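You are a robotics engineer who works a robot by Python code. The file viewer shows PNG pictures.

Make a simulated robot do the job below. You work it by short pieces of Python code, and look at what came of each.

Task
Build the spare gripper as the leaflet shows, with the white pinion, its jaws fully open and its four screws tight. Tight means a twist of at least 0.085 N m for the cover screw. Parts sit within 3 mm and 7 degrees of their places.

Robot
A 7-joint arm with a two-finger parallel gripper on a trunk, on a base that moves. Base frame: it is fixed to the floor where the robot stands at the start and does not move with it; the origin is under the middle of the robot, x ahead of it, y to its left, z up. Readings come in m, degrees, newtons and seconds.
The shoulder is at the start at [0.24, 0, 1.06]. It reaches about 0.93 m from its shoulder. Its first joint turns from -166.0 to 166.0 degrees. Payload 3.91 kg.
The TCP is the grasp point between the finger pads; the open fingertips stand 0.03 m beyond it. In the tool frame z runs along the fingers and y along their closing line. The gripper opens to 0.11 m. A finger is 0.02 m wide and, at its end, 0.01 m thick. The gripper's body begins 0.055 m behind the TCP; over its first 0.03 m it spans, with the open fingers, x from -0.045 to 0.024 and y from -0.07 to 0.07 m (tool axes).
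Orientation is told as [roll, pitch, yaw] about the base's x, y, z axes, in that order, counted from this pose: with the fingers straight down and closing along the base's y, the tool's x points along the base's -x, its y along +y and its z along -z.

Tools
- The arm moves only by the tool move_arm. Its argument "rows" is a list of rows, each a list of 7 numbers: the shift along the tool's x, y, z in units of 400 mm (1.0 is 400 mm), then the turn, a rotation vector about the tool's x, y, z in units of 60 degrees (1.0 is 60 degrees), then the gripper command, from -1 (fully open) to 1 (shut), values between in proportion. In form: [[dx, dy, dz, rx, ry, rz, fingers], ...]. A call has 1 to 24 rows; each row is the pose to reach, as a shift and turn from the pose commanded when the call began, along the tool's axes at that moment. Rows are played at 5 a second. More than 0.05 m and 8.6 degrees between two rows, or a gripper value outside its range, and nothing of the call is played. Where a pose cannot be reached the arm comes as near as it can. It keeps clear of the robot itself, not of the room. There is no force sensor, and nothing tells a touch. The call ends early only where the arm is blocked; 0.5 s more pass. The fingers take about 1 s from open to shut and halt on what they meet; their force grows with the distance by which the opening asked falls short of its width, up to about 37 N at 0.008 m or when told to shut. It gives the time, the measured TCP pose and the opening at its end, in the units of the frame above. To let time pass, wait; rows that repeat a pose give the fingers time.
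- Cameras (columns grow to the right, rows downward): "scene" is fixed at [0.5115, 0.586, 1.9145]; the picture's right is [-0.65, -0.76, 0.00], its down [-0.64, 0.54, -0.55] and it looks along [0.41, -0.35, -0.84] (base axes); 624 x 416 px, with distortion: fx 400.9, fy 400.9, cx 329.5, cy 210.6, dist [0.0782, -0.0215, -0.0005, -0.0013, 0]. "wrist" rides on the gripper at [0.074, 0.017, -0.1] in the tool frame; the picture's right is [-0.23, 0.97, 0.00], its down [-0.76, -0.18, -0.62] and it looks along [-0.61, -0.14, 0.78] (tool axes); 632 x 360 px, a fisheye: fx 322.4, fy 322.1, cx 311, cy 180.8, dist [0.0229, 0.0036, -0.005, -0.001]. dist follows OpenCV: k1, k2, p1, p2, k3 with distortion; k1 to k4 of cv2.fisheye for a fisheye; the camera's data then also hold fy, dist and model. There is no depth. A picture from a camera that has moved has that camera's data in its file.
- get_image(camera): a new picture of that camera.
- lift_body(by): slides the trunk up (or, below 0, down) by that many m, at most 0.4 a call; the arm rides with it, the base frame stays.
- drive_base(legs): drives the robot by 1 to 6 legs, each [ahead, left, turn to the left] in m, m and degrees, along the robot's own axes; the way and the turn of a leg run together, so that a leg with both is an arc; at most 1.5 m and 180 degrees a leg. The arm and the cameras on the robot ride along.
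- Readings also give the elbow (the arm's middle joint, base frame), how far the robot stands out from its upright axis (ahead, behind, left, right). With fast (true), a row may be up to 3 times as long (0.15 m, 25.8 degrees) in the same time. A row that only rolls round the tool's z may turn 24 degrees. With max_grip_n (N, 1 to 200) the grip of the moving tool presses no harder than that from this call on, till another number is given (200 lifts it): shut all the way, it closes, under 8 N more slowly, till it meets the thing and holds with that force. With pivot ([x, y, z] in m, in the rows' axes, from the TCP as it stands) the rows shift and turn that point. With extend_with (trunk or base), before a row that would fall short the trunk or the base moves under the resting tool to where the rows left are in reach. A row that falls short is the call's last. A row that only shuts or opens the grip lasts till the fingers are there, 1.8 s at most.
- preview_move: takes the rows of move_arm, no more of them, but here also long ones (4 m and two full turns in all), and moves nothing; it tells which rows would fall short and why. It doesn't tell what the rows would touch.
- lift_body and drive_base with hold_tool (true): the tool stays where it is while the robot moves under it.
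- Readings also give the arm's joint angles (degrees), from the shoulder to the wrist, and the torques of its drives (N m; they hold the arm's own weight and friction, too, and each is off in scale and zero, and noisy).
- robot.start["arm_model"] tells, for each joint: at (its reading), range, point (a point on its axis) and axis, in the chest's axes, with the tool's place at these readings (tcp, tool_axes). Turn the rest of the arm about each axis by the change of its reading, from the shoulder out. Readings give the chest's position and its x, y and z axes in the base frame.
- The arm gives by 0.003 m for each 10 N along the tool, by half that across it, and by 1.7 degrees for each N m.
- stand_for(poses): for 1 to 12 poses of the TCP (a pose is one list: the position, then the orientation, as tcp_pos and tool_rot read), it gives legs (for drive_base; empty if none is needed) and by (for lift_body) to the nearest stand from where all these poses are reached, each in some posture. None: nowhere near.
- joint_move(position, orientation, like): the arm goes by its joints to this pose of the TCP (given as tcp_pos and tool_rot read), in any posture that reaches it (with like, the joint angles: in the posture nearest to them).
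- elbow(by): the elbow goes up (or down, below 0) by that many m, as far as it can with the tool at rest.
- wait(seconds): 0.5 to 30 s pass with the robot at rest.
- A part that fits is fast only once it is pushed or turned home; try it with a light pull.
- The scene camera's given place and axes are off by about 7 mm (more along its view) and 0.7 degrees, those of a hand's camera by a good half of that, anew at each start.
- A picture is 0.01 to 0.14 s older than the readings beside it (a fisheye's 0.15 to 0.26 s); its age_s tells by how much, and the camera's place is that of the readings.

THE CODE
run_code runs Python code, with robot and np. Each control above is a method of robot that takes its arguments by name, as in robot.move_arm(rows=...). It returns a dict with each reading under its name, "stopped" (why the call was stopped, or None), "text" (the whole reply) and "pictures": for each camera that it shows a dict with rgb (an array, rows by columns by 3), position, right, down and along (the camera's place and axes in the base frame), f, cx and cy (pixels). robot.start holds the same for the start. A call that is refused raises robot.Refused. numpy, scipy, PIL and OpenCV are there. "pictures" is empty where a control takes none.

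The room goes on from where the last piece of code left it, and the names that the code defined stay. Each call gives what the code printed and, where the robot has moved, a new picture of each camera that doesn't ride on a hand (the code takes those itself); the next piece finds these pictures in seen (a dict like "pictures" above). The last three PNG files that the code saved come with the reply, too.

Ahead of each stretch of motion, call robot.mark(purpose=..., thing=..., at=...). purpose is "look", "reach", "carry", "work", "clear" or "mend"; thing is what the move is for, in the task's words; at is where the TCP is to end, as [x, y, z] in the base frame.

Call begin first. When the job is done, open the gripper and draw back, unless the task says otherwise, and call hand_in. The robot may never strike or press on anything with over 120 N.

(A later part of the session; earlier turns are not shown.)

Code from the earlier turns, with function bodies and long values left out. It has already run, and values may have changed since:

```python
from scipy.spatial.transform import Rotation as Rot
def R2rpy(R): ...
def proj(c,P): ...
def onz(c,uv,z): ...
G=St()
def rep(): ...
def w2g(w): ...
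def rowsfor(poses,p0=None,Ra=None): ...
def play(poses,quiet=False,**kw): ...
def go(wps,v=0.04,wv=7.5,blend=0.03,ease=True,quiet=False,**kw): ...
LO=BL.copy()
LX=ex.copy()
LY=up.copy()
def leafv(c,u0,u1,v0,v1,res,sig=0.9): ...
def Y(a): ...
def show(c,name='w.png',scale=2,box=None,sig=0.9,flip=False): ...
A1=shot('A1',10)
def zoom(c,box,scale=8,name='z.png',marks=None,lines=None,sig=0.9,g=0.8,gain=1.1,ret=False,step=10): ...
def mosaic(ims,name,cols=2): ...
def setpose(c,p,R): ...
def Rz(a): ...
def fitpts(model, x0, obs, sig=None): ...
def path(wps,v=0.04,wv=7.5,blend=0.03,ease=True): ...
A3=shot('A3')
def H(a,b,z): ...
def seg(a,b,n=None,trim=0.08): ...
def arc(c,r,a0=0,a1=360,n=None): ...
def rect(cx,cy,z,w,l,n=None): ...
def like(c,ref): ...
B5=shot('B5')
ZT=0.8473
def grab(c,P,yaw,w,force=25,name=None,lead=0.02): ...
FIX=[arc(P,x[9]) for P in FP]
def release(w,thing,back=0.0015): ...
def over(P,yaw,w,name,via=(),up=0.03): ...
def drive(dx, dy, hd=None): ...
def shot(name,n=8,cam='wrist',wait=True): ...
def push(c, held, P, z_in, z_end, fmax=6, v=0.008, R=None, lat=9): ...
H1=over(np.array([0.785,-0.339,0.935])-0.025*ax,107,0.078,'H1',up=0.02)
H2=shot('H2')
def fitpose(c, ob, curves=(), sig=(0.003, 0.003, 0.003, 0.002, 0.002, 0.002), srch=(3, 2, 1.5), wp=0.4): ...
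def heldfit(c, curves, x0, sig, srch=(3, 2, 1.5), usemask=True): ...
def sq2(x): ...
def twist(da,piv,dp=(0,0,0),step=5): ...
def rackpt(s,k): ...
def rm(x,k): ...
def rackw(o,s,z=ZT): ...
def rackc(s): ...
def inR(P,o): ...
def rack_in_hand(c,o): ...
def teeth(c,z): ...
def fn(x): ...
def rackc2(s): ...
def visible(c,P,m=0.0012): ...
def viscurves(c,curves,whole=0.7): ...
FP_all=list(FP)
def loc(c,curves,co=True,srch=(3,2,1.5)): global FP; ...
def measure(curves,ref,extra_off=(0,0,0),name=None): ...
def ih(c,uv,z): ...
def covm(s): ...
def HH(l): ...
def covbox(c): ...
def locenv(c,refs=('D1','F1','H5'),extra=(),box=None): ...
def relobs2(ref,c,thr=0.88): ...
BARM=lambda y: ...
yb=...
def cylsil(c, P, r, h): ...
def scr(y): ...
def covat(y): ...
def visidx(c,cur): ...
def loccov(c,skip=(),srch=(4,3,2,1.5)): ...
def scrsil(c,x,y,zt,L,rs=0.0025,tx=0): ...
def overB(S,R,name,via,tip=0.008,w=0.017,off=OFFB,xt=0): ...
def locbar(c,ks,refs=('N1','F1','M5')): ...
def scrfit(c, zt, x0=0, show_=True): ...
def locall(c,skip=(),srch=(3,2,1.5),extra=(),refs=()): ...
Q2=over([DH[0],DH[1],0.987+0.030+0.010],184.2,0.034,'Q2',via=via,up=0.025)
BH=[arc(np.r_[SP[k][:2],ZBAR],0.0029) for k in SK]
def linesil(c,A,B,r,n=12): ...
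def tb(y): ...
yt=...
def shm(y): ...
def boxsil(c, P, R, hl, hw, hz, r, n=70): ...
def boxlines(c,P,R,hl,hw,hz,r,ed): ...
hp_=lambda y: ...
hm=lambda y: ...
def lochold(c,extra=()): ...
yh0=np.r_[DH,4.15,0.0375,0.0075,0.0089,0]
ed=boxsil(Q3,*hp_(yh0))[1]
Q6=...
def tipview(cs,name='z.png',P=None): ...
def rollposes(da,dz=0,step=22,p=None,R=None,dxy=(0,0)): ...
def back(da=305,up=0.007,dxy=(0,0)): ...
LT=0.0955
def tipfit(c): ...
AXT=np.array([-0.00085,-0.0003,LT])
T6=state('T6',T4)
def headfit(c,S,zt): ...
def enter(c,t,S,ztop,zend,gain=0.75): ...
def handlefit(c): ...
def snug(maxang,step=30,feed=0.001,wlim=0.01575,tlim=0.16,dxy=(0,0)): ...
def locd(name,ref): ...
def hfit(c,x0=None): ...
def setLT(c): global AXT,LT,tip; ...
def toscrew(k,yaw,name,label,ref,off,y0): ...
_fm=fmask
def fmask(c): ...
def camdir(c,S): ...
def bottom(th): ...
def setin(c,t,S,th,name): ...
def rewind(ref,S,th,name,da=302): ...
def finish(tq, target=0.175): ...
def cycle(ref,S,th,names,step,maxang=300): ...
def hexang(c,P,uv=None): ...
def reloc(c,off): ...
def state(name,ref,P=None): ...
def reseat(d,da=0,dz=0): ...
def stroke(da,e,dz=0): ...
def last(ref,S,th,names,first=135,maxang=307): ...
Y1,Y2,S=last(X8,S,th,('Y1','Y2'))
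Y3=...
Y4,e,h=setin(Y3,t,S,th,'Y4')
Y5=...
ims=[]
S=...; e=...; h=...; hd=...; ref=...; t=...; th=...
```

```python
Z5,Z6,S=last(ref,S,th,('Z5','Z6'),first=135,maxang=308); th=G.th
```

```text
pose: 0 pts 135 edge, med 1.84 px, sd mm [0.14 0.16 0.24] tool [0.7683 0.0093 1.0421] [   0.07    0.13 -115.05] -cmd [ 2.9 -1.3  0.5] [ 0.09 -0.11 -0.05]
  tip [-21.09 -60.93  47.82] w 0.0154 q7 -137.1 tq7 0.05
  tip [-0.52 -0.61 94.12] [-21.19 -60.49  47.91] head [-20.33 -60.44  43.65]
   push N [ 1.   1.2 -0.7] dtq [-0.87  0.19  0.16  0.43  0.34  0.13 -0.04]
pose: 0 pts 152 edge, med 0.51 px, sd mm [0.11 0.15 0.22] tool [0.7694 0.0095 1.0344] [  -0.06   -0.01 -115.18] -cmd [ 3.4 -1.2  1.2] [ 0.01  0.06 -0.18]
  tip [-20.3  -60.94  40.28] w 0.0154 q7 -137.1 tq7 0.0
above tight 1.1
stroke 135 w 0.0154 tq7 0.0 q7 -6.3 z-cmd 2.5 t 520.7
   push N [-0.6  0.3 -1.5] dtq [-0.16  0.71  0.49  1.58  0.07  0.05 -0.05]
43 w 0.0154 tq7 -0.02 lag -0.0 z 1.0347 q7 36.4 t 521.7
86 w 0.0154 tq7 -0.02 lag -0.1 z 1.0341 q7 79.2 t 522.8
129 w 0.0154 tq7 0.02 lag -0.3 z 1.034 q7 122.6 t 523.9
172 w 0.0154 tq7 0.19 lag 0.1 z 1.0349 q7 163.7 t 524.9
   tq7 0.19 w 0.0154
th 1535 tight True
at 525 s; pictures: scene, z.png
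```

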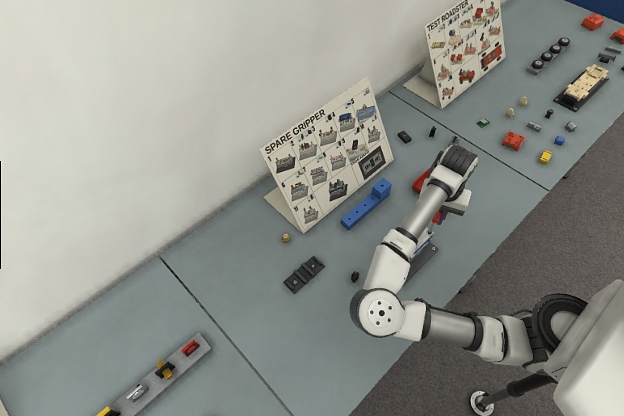

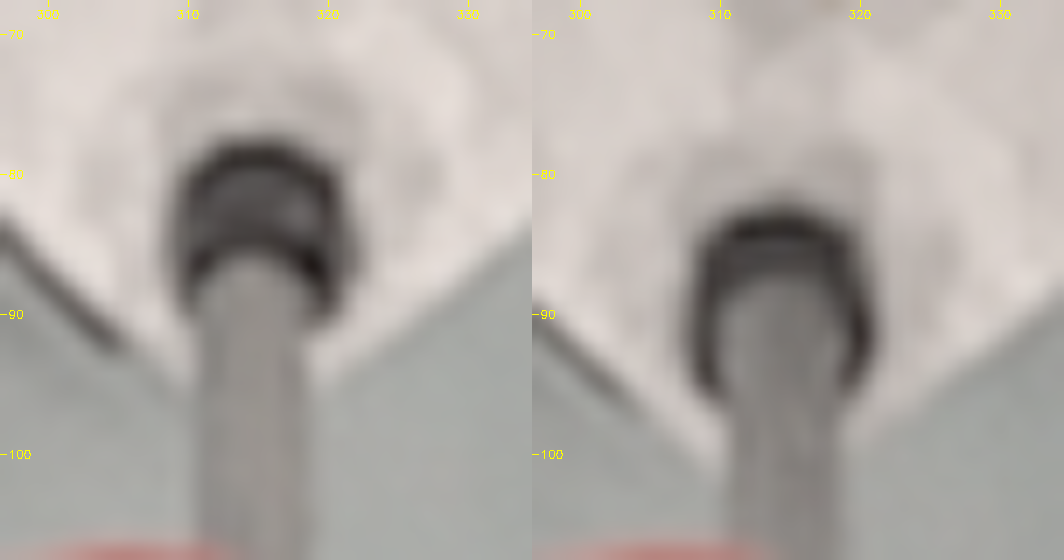

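```python
play([(G.p,Rz(-4)@G.R,G.g)],quiet=True); print('tq7',G.r['joint torques'][6],G.r['grip_width'],G.q[6])
if G.r['joint torques'][6]>0.14:
    HB=np.array([0.9873,-0.0235,0.9063]); off=np.array([0.0045,-0.0012,0.001])
    robot.mark(purpose='carry',thing='driver',at=[HB[0],HB[1],0.9625])
    y0=R2rpy(G.R)[2]; p0=G.p.copy(); p=HB+[0,0,0.005]-Y(184.15)@AXT-off; zt=0.962+LT
    ps=path([(p0,Rz(1.5)@G.R,None,0.004),(p0+[0,0,0.008],None,None,0.008),(np.r_[p0[:2],zt],None,None,0.015)],0.03,8,0.004)
    ym=184.15-110
    ps+=rollposes(ym-y0-1.5,0,23,ps[-1][0],ps[-1][1])
    g0=(G.p,G.R); G.p,G.R=ps[-1][0],ps[-1][1]
    ps+=path([(np.r_[p0[:2]+[0.07,-0.01],zt+0.003],Y(ym+35)),(np.r_[p[:2]-[0.01,0],p[2]+0.03],Y(ym+95)),(p+[0,0,0.01],Y(184.15)),(p,None,None,0.008)],0.03,8,0.01)
    G.p,G.R=g0
    play(ps,max_grip_n=22)
    Z7=shot('Z7',10); setpose(Z7,Z7['cp']+off,Z7['cR']); cv=lochold(Z7,tb(yt)[:3]); setLT(Z7); t=tipfit(Z7); print(t,Z7['p']+Z7['R']@t-HB)
    zoom(Z7,(250,40,380,140),8,'z.png',lines=[proj(Z7,l) for l in cv+[arc(HB,0.004)]]+Z7['tipl'],g=0.65)
```

```text
tq7 0.22 0.0154 167.6
t 532.4 tcp [ 0.985  -0.0237  1.0057] rot [0.1, -0.2, -176.2] w 0.0153 | err mm [ 1.3 -1.2  1.3] deg [-0.11  0.19 -0.35] stop None
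   q [-23.6 110.3  92.4  76.7  69.5  92.4 -52.5] tq [-0.4, 18.88, -8.55, -5.82, -0.1, 0.21, 0.01] elbow [0.7266, 0.2244, 1.1811] chest [0.3088, 0.0895, 1.0595]
pose: 0 pts 247 edge, med 1.10 px, sd mm [0.12 0.14 0.25] tool [ 0.9888 -0.0232  1.0047] [   0.2    -0.04 -176.06] -cmd [ 5.1 -0.7  0.3] [-0.21  0.03 -0.21]
[-0.0004 -0.0015  0.0946] [0.001  0.0014 0.0039]
z.png px = (X+.5)/8-.5+250, (Y+.5)/8-.5+40
at 533 s; pictures: scene, z.png
```

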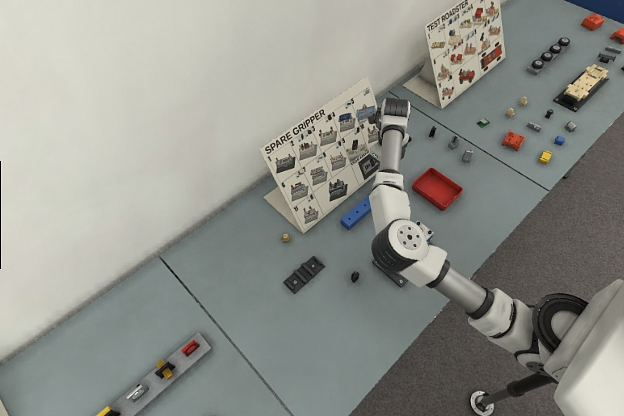

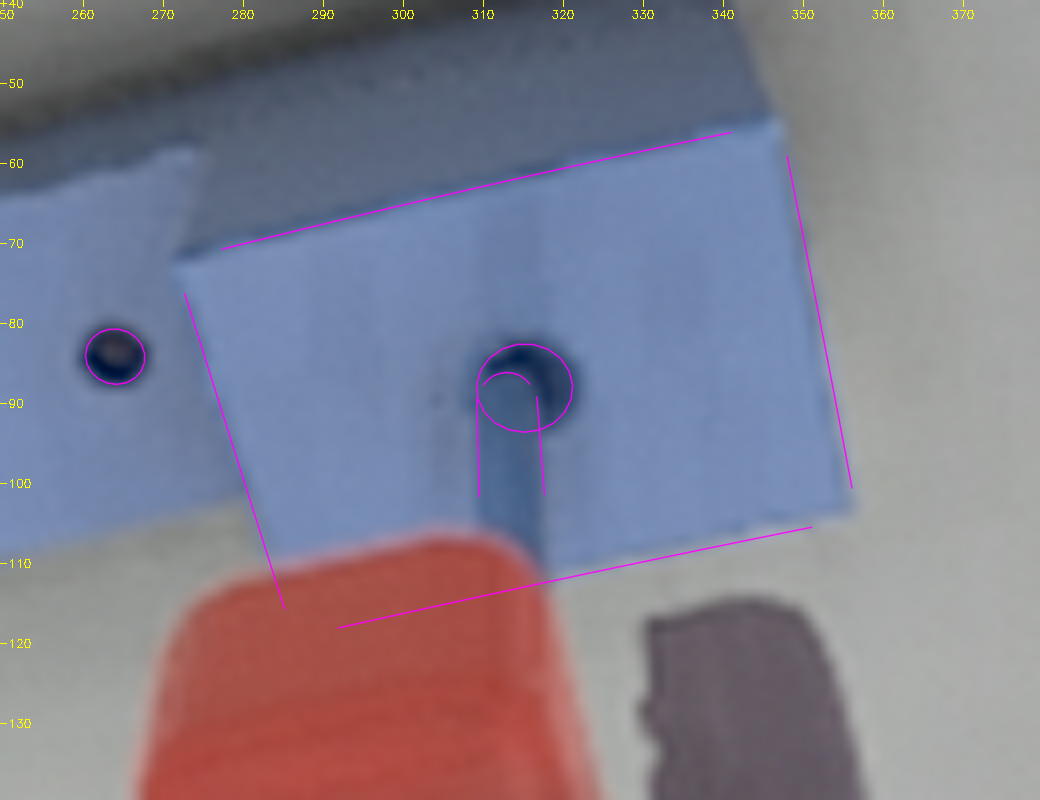

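```python
ok=push(Z7,t,HB+[0.0002,0.0002,0],HB[2]-0.004,0.8672+0.0004,fmax=4,v=0.012); print(ok)
Z8=shot('Z8',8); like(Z8,Z7); cv=lochold(Z8); print(Z8['p']+Z8['R']@t-HB, Z8['p'])
zoom(Z8,(240,70,380,250),5,'z.png',lines=[proj(Z8,l) for l in cv+boxlines(Z8,*hp_(yh0),ed)])
```

```text
push N [ 0.2 -0.1 -0.8] dtq [-0.14 -0.52 -0.06  0.33  0.06 -0.04 -0.06]
t 535.0 tcp [ 0.9852 -0.0268  0.9626] rot [0.0, -0.1, -176.2] w 0.0153 | err mm [ 2.3 -3.1  0.7] deg [-0.01  0.1  -0.35] stop None
   q [-23.9 107.5  94.7  79.3  71.8  88.8 -53.9] tq [-0.53, 18.56, -8.9, -4.94, -0.29, 0.06, -0.01] elbow [0.7303, 0.2286, 1.1674] chest [0.3088, 0.0896, 1.0595]
   push N [-0.4 -0.8 -0.7] dtq [ 0.18 -0.57 -0.25  0.64 -0.17 -0.14 -0.04]
True
pose: 0 pts 195 edge, med 0.34 px, sd mm [0.14 0.1  0.24] tool [ 0.9886 -0.0251  0.9635] [   0.24   -0.01 -176.09] -cmd [ 5.7 -1.4  1.6] [-0.24 -0.01 -0.24]
[ 0.0008 -0.0006 -0.0374] [ 0.9886 -0.0251  0.9635]
z.png px = (X+.5)/5-.5+240, (Y+.5)/5-.5+70
at 536 s; pictures: scene, z.png
```

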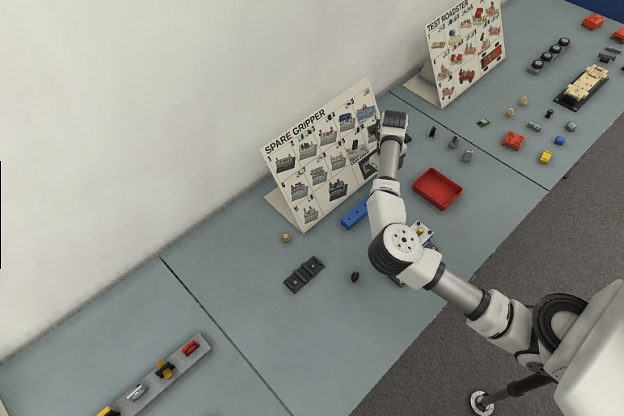

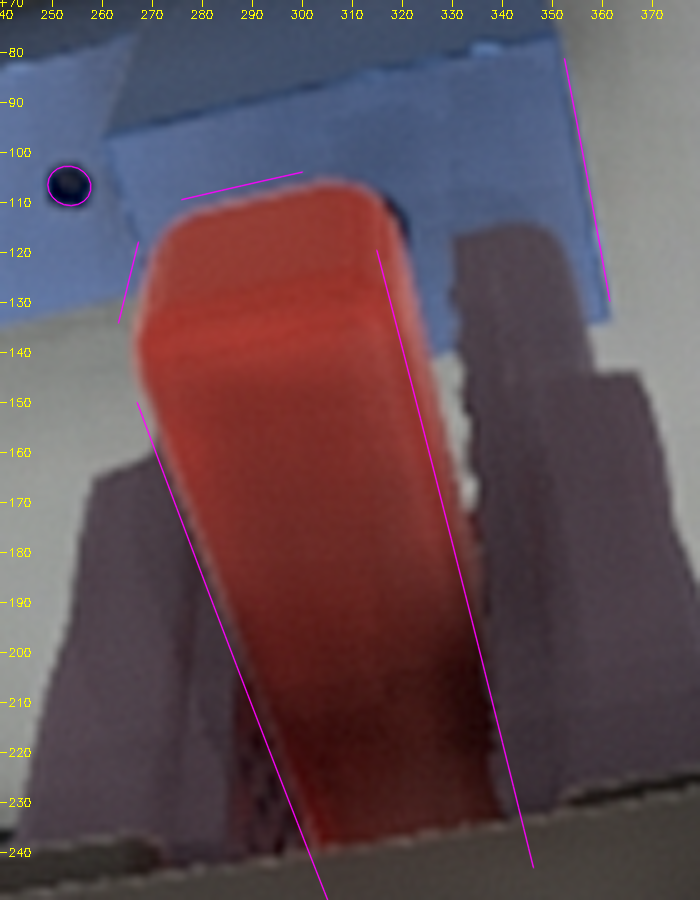

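```python
release(0.028,'driver',-0.0014); G.driver=False
go([(G.p+[0,0,0.03],None,None,0.02),(G.p+[0,0,0.078],None,w2g(0.028))],quiet=True); rep()
Z9=shot('Z9',8); like(Z9,Q2); lochold(Z9); show(Z9,'w.png')
def views(P,n=6,maxd=0.6):
    L=[]
    for k,c in G.pics.items():
        if 'f32' not in c or k is None: continue
        u=proj(c,P)[0]; d=np.linalg.norm(c['position']-P)
        if 14<u[0]<618 and 14<u[1]<346 and (P-c['position'])@c['along']>0 and d<maxd and not _fm(c)[int(u[1])-6:int(u[1])+7,int(u[0])-6:int(u[0])+7].any(): L.append((d,k))
    L.sort(); out=[]
    for d,k in L:
        if all(np.linalg.norm(G.pics[k]['position']-G.pics[j]['position'])>0.04 for _,j in out): out.append((d,k))
    return out[:n]
for nm,P in dict(sensor=[1.115,-0.27,0.855],f1=[0.905,-0.36,0.87],f2=[0.98,-0.37,0.87],pad2=[1.06,-0.36,0.86],pad1=[0.825,0.23,0.86]).items(): print(nm,[(round(float(d),2),k) for d,k in views(np.array(P),8)])
```

```text
t 537.8 tcp [ 0.9842 -0.0232  1.0417] rot [0.0, -0.1, -175.8] w 0.0283 | err mm [1.3 0.5 3.2] deg [-0.01  0.1   0.05] stop None
   q [-23.  112.9  90.8  74.3  67.6  95.4 -52.1] tq [-0.88, 18.29, -8.06, -5.43, -0.09, 0.17, -0.01] elbow [0.7201, 0.2187, 1.2004] chest [0.3087, 0.0896, 1.0595]
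pose: 0 pts 233 edge, med 0.82 px, sd mm [0.17 0.18 0.26] tool [ 0.9865 -0.0243  1.0405] [   0.11   -0.01 -175.62] -cmd [ 3.6 -0.6  2. ] [-0.11  0.    0.23]
sensor [(0.53, 'T6'), (0.56, 'm19'), (0.57, 'Y4')]
f1 [(0.17, 'H2'), (0.22, 'H1'), (0.44, 'Z7')]
f2 [(0.26, 'H1'), (0.44, 'Z9'), (0.52, 'O5'), (0.54, 'Z6'), (0.56, 'J1'), (0.6, 'K8')]
pad2 [(0.57, 'U1'), (0.6, 'm17')]
pad1 [(0.17, 'A3'), (0.22, 'B5'), (0.25, 'A1'), (0.26, 'K8'), (0.27, 'B1'), (0.29, 'm22'), (0.3, 'm15'), (0.31, 'W2')]
at 538 s; pictures: scene, w.png
```

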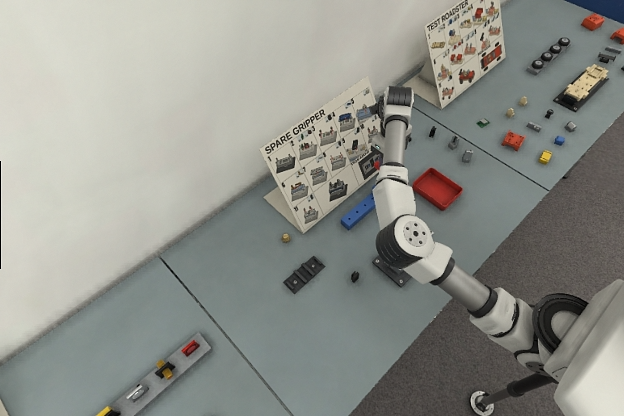

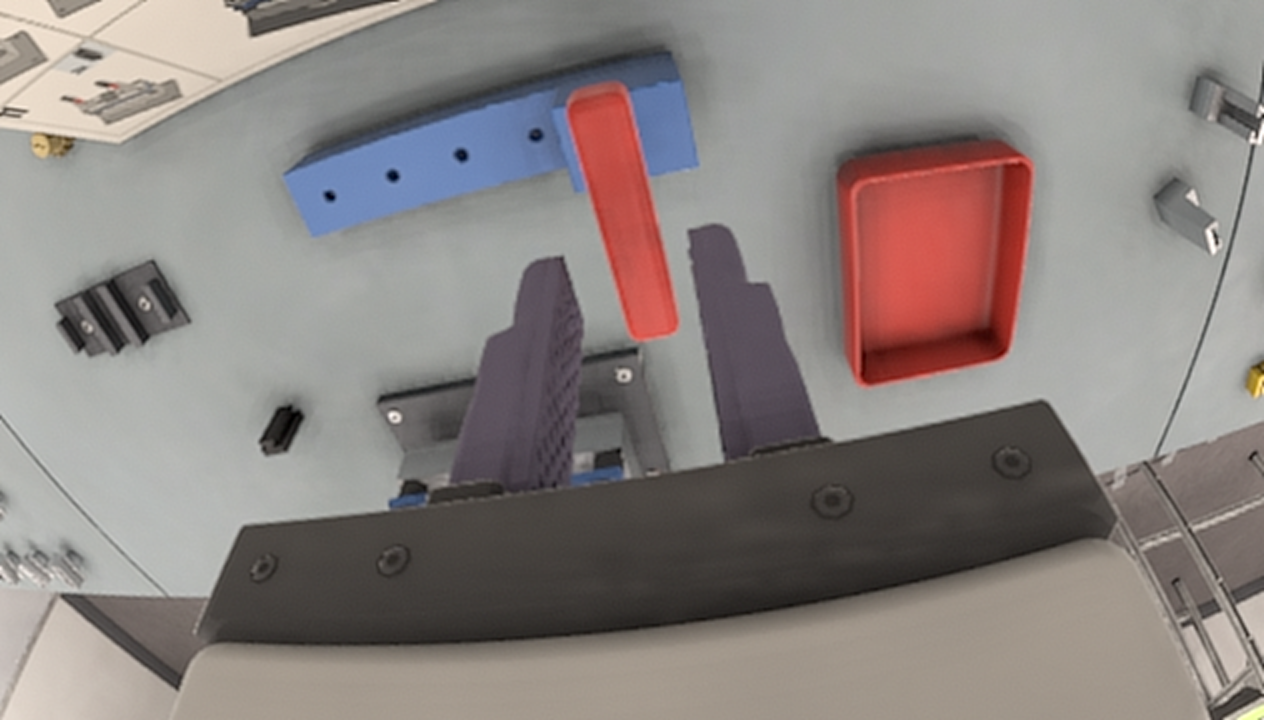

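```python
SE=np.array([1.115,-0.27,0.857]); ims=[]
for c in (T6,Q6,Y4):
    u=proj(c,SE)[0]; ims.append(zoom(c,(u[0]-25,u[1]-25,u[0]+25,u[1]+25),10,ret=True,g=0.6))
mosaic(ims,'z.png',3)
# best leaflet views of panel 9, the final picture and the view from above
def best(u,v,n=3):
    P=LO+u*LX+v*LY; return [k for d,k in views(P,n)]
ims=[]
for (u,v,hw) in ((0.287,0.14,0.035),(0.166,0.068,0.035),(0.318,0.051,0.035)):
    ks=best(u,v); print(ks)
    for k in ks: ims.append(leafv(G.pics[k],u-hw,u+hw,v-hw,v+hw,0.00016))
mosaic(ims,'z2.png',3)
```

```text
['L1', 'L3', 'L2']
['O7', 'N2', 'N7']
['L3', 'T6', 'T2']
at 538 s; pictures: z.png, z2.png
```

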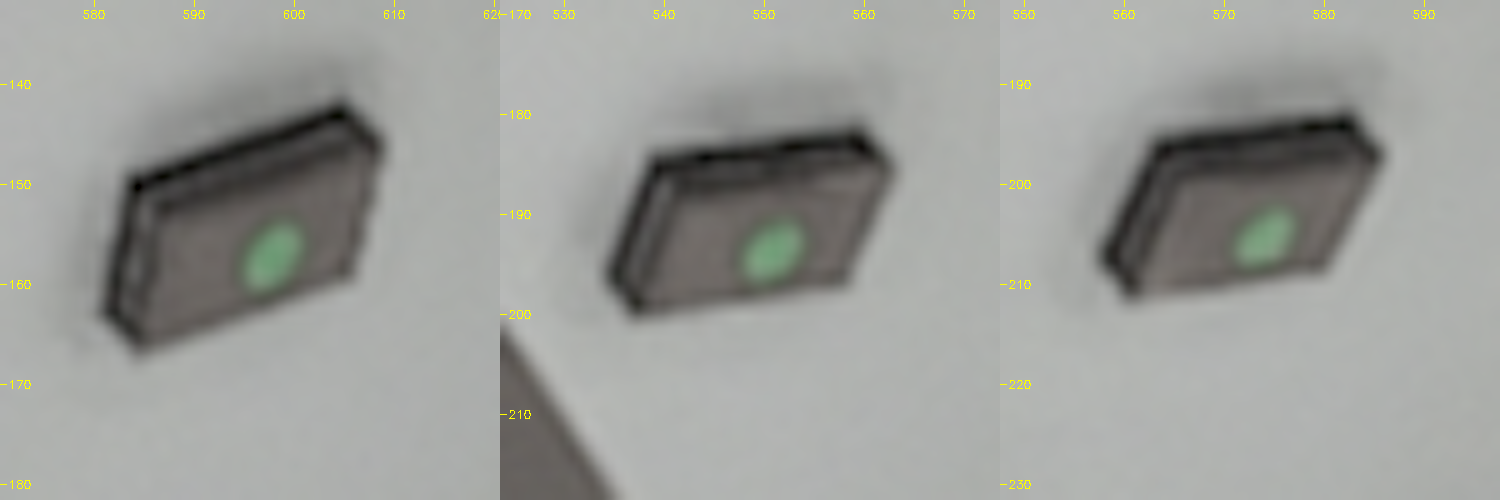

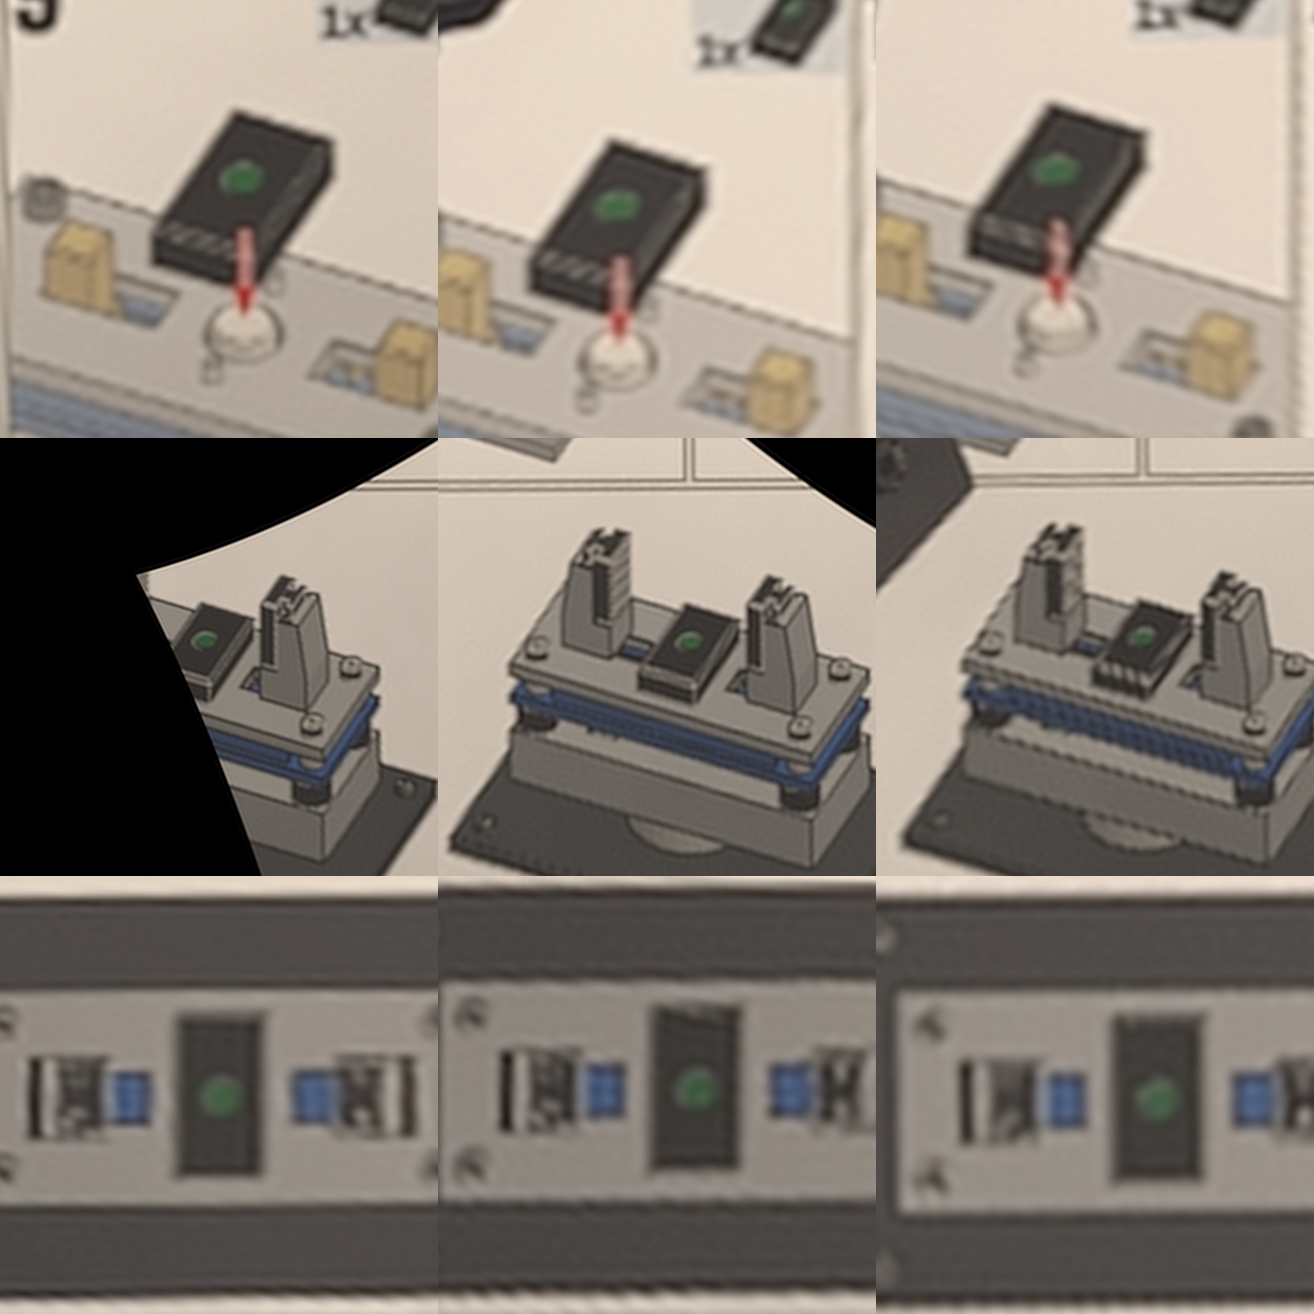

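```python
for c,pts in ((T6,[(586.5,152.3),(608.7,146),(605.5,159.5),(584.7,166.5)]),(Q6,[(541,187.5),(563,185.3),(558.3,197),(537,200.5)]),(Y4,[(565,199),(585.5,197),(580,208.7),(560.7,211.3)])):
    Q=np.array([onz(c,u,0.857) for u in pts]); d=(Q[1]-Q[0]+Q[2]-Q[3])/2; w=(Q[3]-Q[0]+Q[2]-Q[1])/2; print(Q.mean(0),np.linalg.norm(d),np.linalg.norm(w),np.degrees(np.arctan2(d[1],d[0])),np.degrees(np.arctan2(w[1],w[0])))
ims=[zoom(c,(u[0]-60,u[1]-60,u[0]+60,u[1]+60),5,ret=True,g=0.7) for c,P in((H1,[0.905,-0.36,0.87]),(H2,[0.905,-0.36,0.87]),(H1,[0.98,-0.37,0.87]),(A3,[0.825,0.23,0.86]),(B5,[0.825,0.23,0.86]),(A1,[0.825,0.23,0.86])) for u in [proj(c,np.array(P))[0]]]
mosaic(ims,'z.png',3)
```

```text
[ 1.116  -0.2685  0.857 ] 0.0458179971748801 0.025476534336135618 -11.420708748045577 -95.70925874674069
[ 1.1162 -0.2666  0.857 ] 0.04604907373442953 0.0254919989700514 -8.994718606380228 -95.01126110626404
[ 1.1137 -0.2639  0.857 ] 0.04580354400384339 0.025227180770277382 -9.719729594235293 -92.18644541864461
at 538 s; pictures: z.png
```

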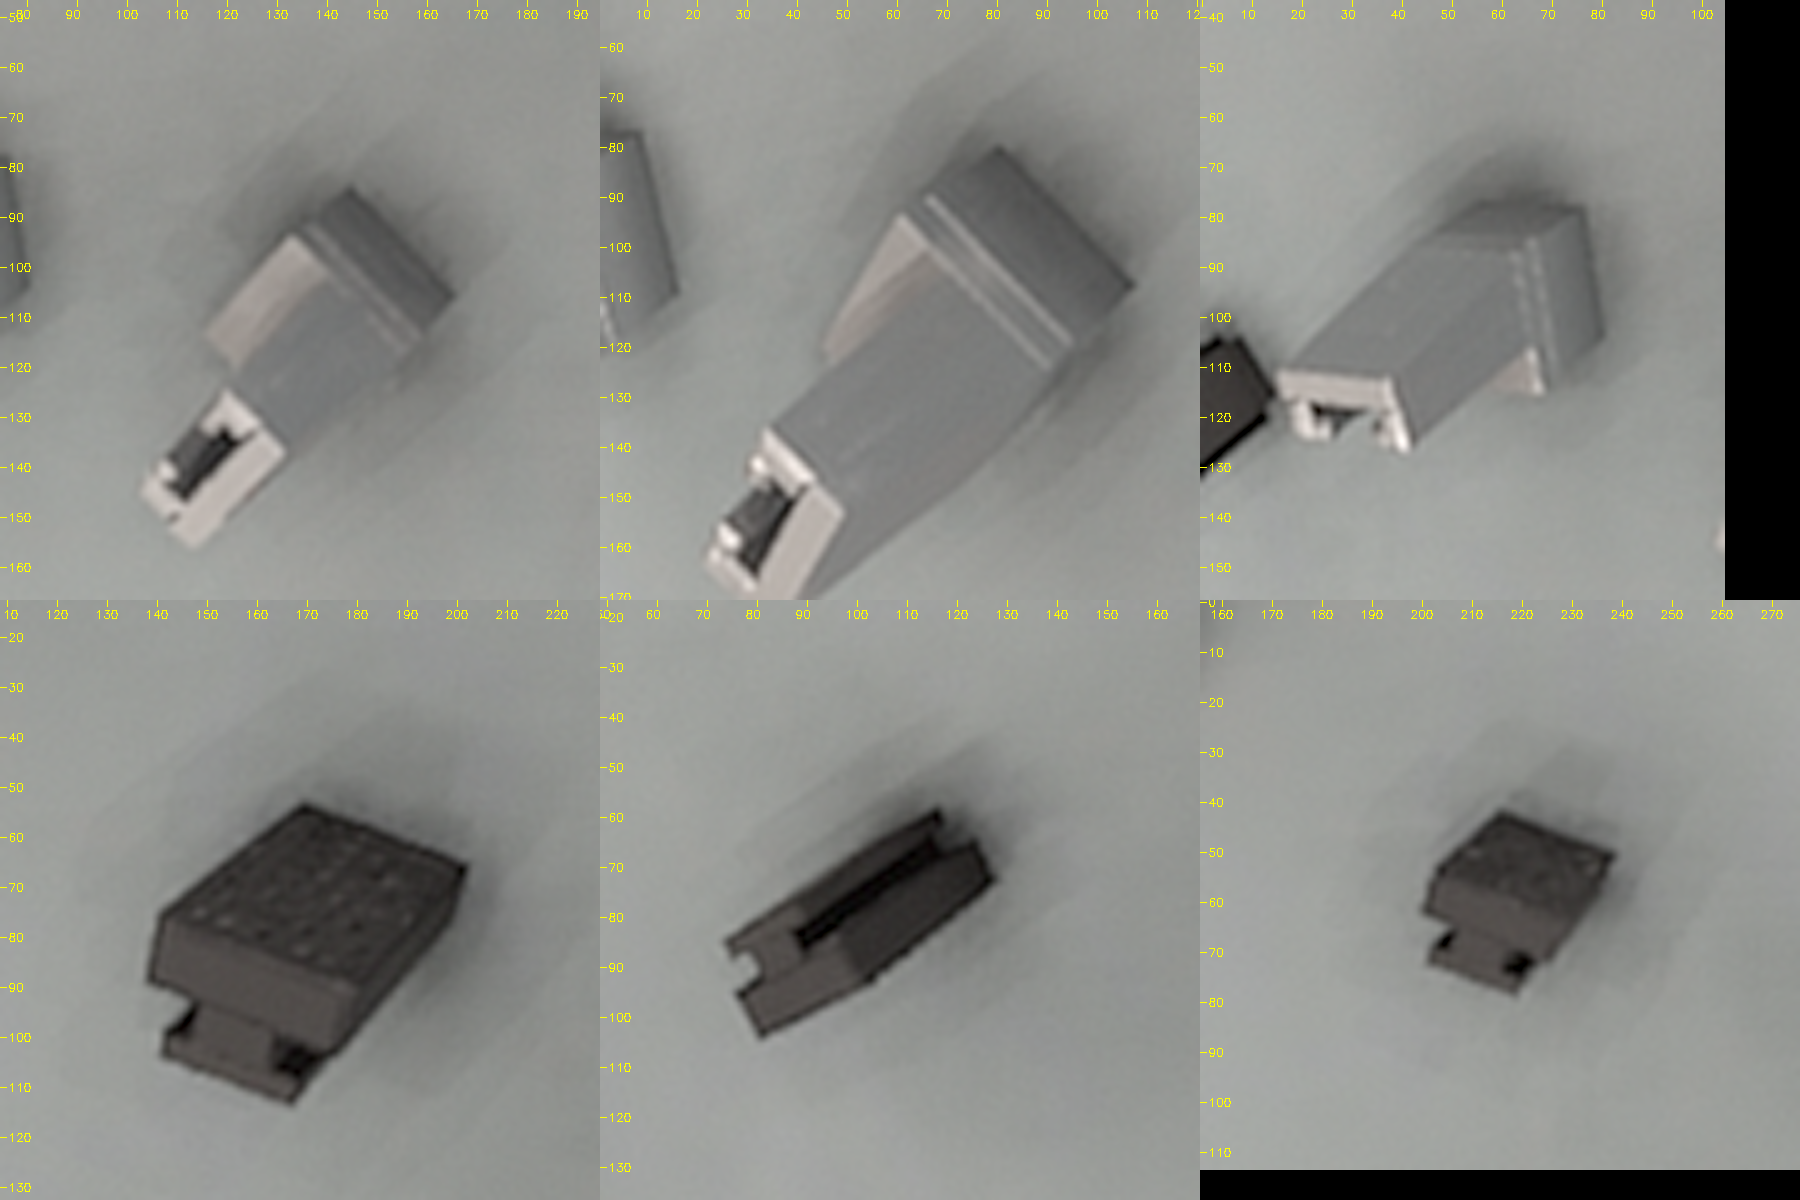

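```python
SE=np.array([1.115,-0.267,0.857])
robot.mark(purpose='reach',thing='sensor',at=[SE[0],SE[1],0.879])
drive(0.242,-0.14)
print(G.p,G.mp)
print(robot.preview_move(rows=rowsfor([(np.array([1.115,-0.267,0.878]),Y(171),G.g),(np.array([0.784,0.071,0.97]),Y(184.5),G.g),(np.array([0.787,0.029,1.0]),Y(94.5),G.g),(np.array([0.825,0.23,0.89]),Y(94.5),G.g),(np.array([1.06,-0.36,0.89]),Y(94.5),G.g)]))['text'][:500])
AA1=shot('AA1'); show(AA1,'w.png')
```

```text
from [0.1691 0.0789] 4.335863231763048 leg [ 0.0561 -0.2238] 0.0
clock: 540.8
tcp_pos: [1.0565, -0.2424, 1.0419]
tool_rot: [0.0, -0.2, -175.8]
grip_width: 0.0283
joint angles: [-23.0, 112.9, 90.8, 74.3, 67.6, 95.4, -52.1]
joint torques: [-0.76, 18.46, -8.53, -5.29, -0.14, 0.08, 0.01]
elbow: [0.7923, 0.0014, 1.2019]
trunk travel left (down, up): [-0.575, 0.107]
robot x, y, heading: [0.2448, -0.1353, 4.2]
stands out: [0.905, 0.34, 0.34, 0.34]
chest position: [0.3811, -0.1264, 1.0606]
chest axes: [[0.9973, 0.0741, 0.0], [-0.0741, 0.9973, -0.0006], [-0.0001, 0.0006, 1.0]]
t 540.8 tcp [ 1.0565 -0.2424  1.0419] rot [0.0, -0.2, -175.8] w 0.0283 | err mm [ 1.4 -1.8  3.4] deg [-0.01  0.2   0.14] stop None
   q [-23.  112.9  90.8  74.3  67.6  95.4 -52.1] tq [-0.76, 18.46, -8.53, -5.29, -0.14, 0.08, 0.01] elbow [0.7923, 0.0014, 1.2019] chest [0.3811, -0.1264, 1.0606]
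[ 1.0551 -0.2406  1.0385] [ 1.0565 -0.2424  1.0419]
every row is in reach
at 541 s; pictures: scene, w.png
```

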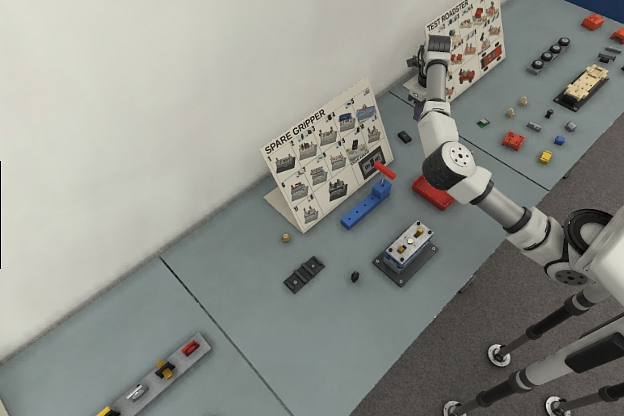

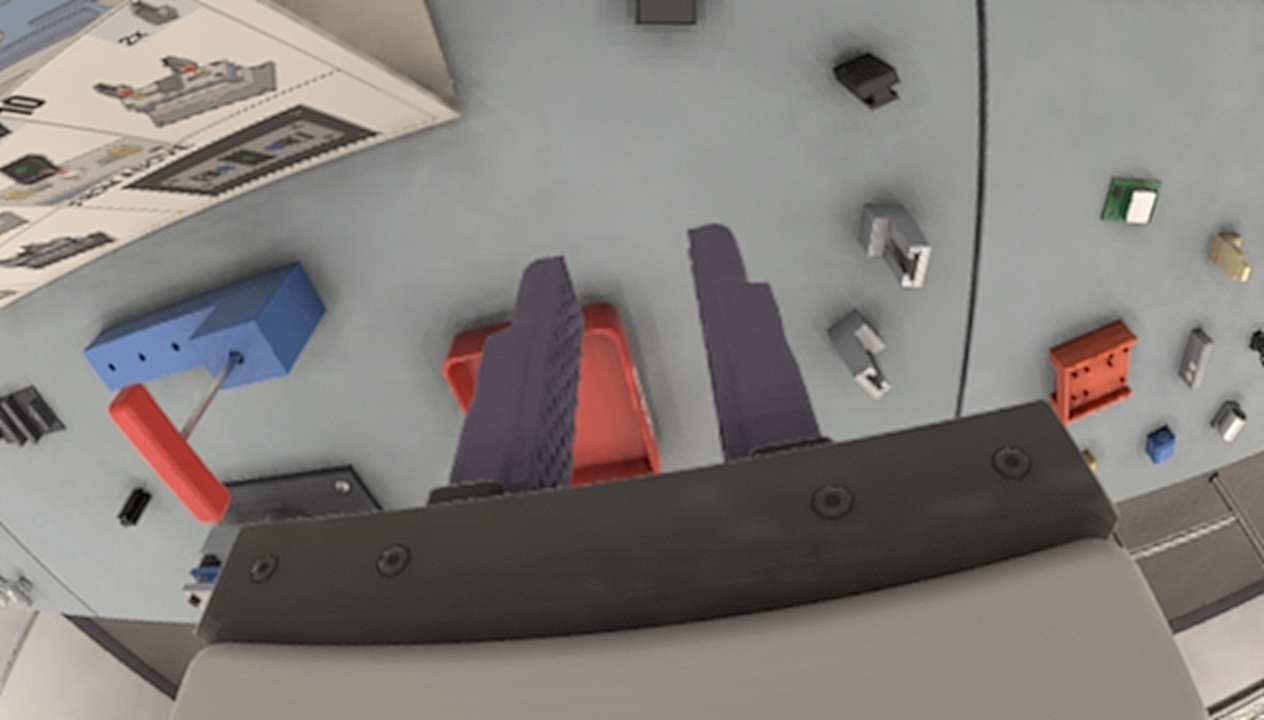

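```python
like(AA1,Z9)
ob=[(HB,(117.7,179.3)),(FP_all[np.argmin([np.linalg.norm(P-H(0.045,-0.075,0.855)) for P in FP_all])],(171,243.3))]
print([proj(AA1,P)[0] for P,_ in ob])
fitpose(AA1,ob,[],sig=(.005,.005,.002,.001,.001,.003),srch=())
fitpose(AA1,[],tb(yt)+BARM(yb)[:1]+[BH[1],BH[2]],sig=(.003,.003,.001,.001,.001,.002),srch=(3,2,1.5))
print('sensor near end',onz(AA1,(318.5,11.5),0.857),onz(AA1,(348,12),0.857))
OFF=AA1['p']-AA1['cp']; OFF[2]=0; print(OFF)
zoom(AA1,(30,110,200,270),5,'z.png',lines=[proj(AA1,l) for l in tb(yt)+BARM(yb)+BH+FIX])
```

```text
[array([118.5371, 178.1984]), array([171.3335, 243.0032])]
pose: 2 pts 0 edge, med 0.72 px, sd mm [1.13 1.44 1.37] tool [ 1.0595 -0.2428  1.0404] [   0.11   -0.02 -175.76] -cmd [ 4.4 -2.2  2. ] [-0.11  0.01  0.18]
pose: 0 pts 129 edge, med 0.76 px, sd mm [0.46 0.51 0.61] tool [ 1.0603 -0.2446  1.0428] [   0.05   -0.05 -175.7 ] -cmd [ 5.2 -3.9  4.3] [-0.05  0.04  0.23]
sensor near end [ 1.0966 -0.2543  0.857 ] [ 1.0928 -0.2796  0.857 ]
[ 0.0052 -0.0039  0.    ]
z.png px = (X+.5)/5-.5+30, (Y+.5)/5-.5+110
at 541 s; pictures: z.png
```

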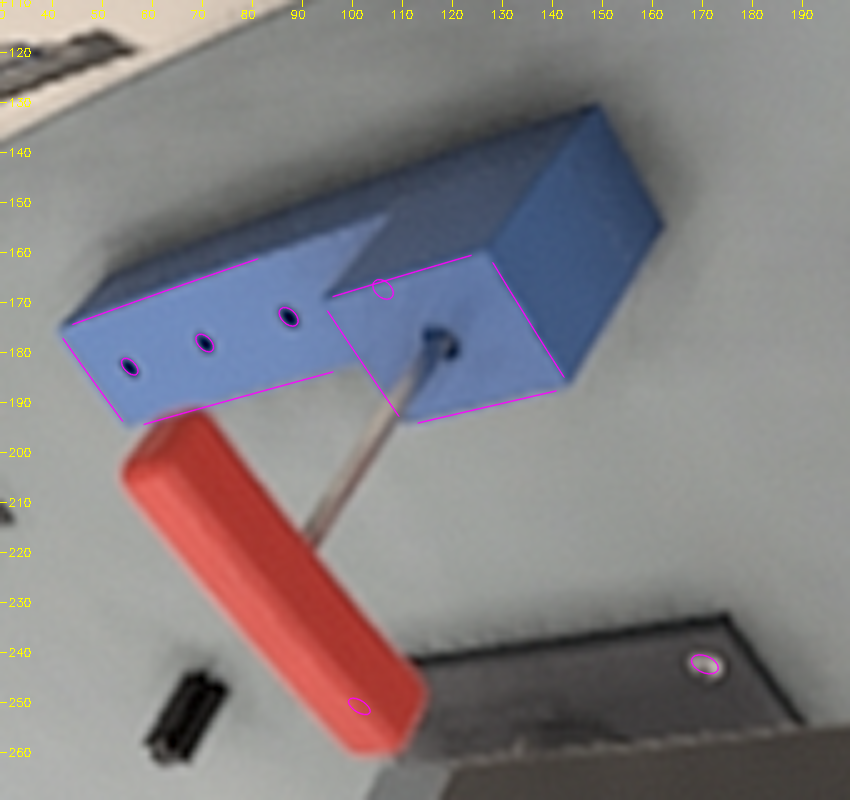

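```python
AA2=over([1.1172,-0.270,0.901],171.3,0.038,'AA2',up=0.035)
show(AA2,'w.png'); zoom(AA2,(260,60,380,200),7,'z.png',g=0.6)
```

```text
t 543.0 tcp [ 1.1128 -0.265   0.904 ] rot [-0.1, -0.4, 171.5] w 0.0384 | err mm [0.8 1.1 3. ] deg [0.16 0.38 0.2 ] stop None
   q [-14.  100.4  98.8  63.1  76.7  87.3 -35.2] tq [-0.07, 20.67, -7.85, -4.87, -0.06, 0.1, 0.05] elbow [0.8279, -0.0408, 1.1183] chest [0.3821, -0.1276, 1.0595]
z.png px = (X+.5)/7-.5+260, (Y+.5)/7-.5+60
at 544 s; pictures: scene, w.png, z.png
```

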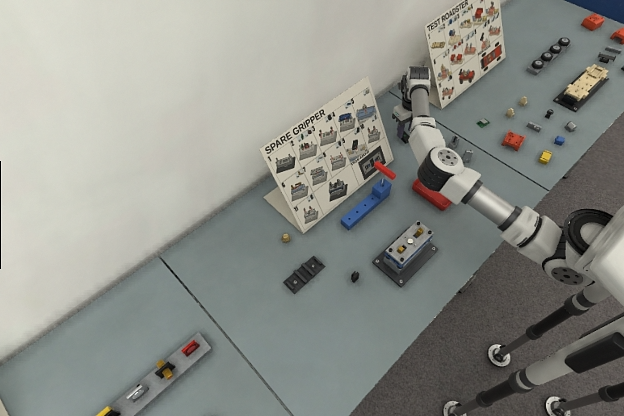

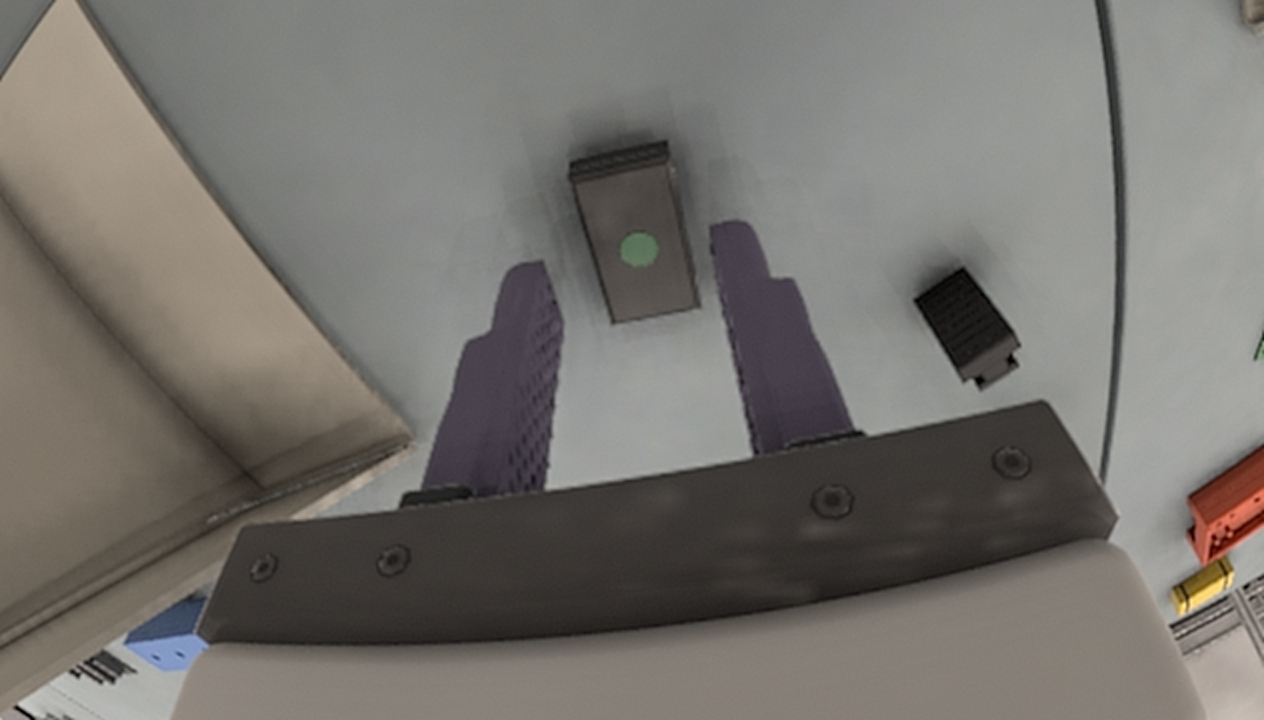

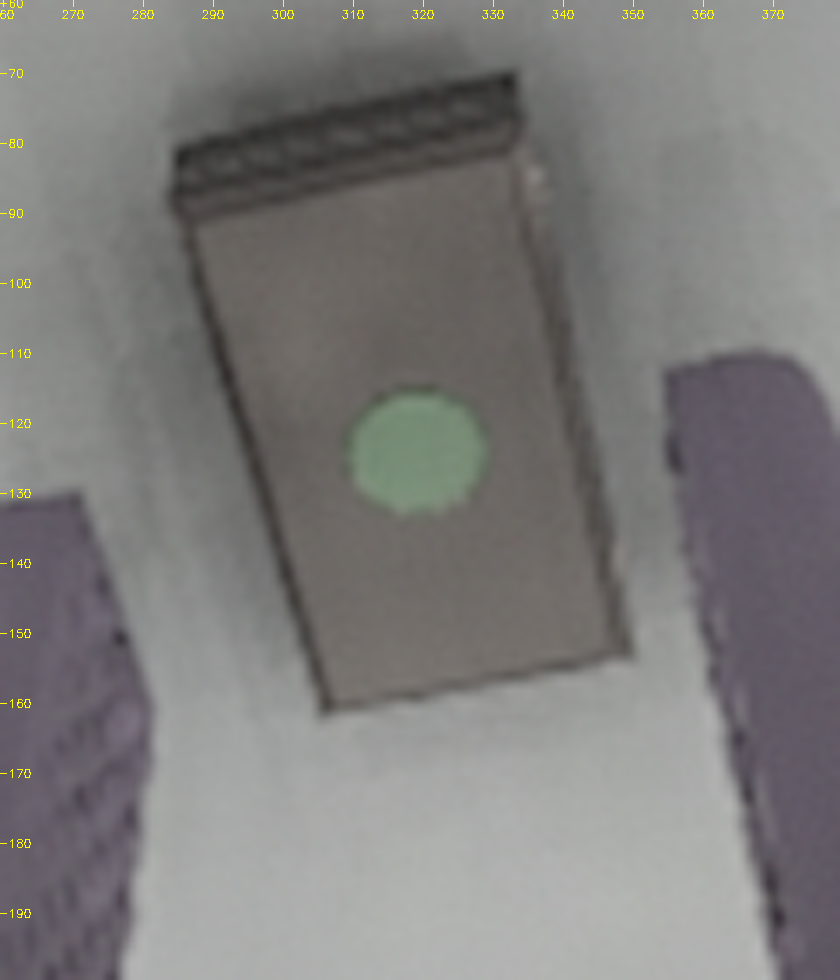

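```python
setpose(AA2,np.r_[AA2['p'][:2],0.9026],Rot.from_rotvec([0,0.0035,0]).as_matrix()@AA2['cR'])
def sm(x,k):
    i,j,lev=k; c=x[7] if lev==2 else 0; z={0:0,1:x[6]-x[7],2:x[6]}[lev]
    return np.r_[x[:2],ZT]+Rz(x[2])@[i*(x[4]/2-c),j*(x[5]/2-c),z]
obs=[(AA2,(1,1,0),(284.5,80.7)),(AA2,(1,-1,0),(333.3,70)),(AA2,(1,1,1),(283.8,88.3)),(AA2,(1,-1,1),(335,77.5)),(AA2,(1,1,2),(286.5,91.5)),(AA2,(1,-1,2),(333,81.5)),(AA2,(-1,-1,2),(347.5,153.5)),(AA2,(-1,1,2),(306.3,161.5)),(AA2,(0,0,2),(319.3,124.0)),(AA2,(-1,-1,1),(350,153.2))]
xs=fitpts(sm,[1.117,-0.27,-8.7,0,0.046,0.025,0.011,0.001],obs,[.01,.01,5,1,.003,.003,.003,.0005])
print(xs[4:]*1e3)
```

```text
fit [ 1.1172 -0.2717 -8.932  -0.      0.0452  0.0256  0.0125  0.0013] 
 sd [0.0002 0.0001 0.1727 1.     0.0003 0.0002 0.0005 0.0001] 
 res px [ 0.4 -0.1  0.2  0.2 -0.5  0.2 -0.   0.  -0.1 -0.2 -0.  -0.   0.1 -0.1  0.3 -0.4 -0.4 -0.1  0.1  0.5]
[45.1898 25.6496 12.4609  1.313 ]
at 544 s; pictures: none, as the robot has not moved
```

```python
AA3=grab(AA2,[xs[0],xs[1],ZT+0.033],171.07,0.036,force=25,name='AA3',lead=0.008)
print(G.r['grip_width'],AA3['p'],AA3['tp'])
L,Wd,Hs,ch=xs[4:8]
SEN=[seg([L/2,-Wd/2,0],[L/2,Wd/2,0],12)]+rect(0,0,Hs,L-2*ch,Wd-2*ch)[:1]+rect(0,0,Hs,L-2*ch,Wd-2*ch)[2:3]+[arc([0,0,Hs],0.005)]+[seg([L/2-0.001,j*Wd/2,Hs-ch],[0.011,j*Wd/2,Hs-ch],6) for j in(-1,1)]
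hp,hR=heldfit(AA3,SEN,np.r_[xs[:2],ZT,0,0,np.radians(xs[2])],[.002,.002,.002,.003,.003,.02],srch=(5,3,2,1.5)); print(hp)
zoom(AA3,(260,70,380,210),7,'z.png',g=0.6,lines=[proj(AA3,AA3['p']+(hp+l@hR.T)@AA3['R'].T) for l in SEN])
```

```text
t 545.6 tcp [ 1.1144 -0.269   0.8801] rot [0.1, -0.1, 171.2] w 0.0257 | err mm [ 2.4 -1.3  1.4] deg [-0.08  0.31  0.13] stop None
   q [-13.6  98.5  99.8  63.2  77.8  85.3 -35.3] tq [-0.77, 21.16, -8.08, -4.62, -0.12, 0.2, 0.0] elbow [0.8321, -0.0439, 1.1067] chest [0.3821, -0.1276, 1.0595]
0.0257 [ 1.1172 -0.2717  0.8803] [ 1.1144 -0.269   0.8801]
edgefit n=56 med 0.36 px
  x [ 1.1174 -0.2718  0.851  -0.0003 -0.0031 -0.1651] 
 sd [0.0002 0.0001 0.0003 0.003  0.0028 0.0063]
[0.0002 0.0001 0.0293]
z.png px = (X+.5)/7-.5+260, (Y+.5)/7-.5+70
at 546 s; pictures: scene, z.png
```

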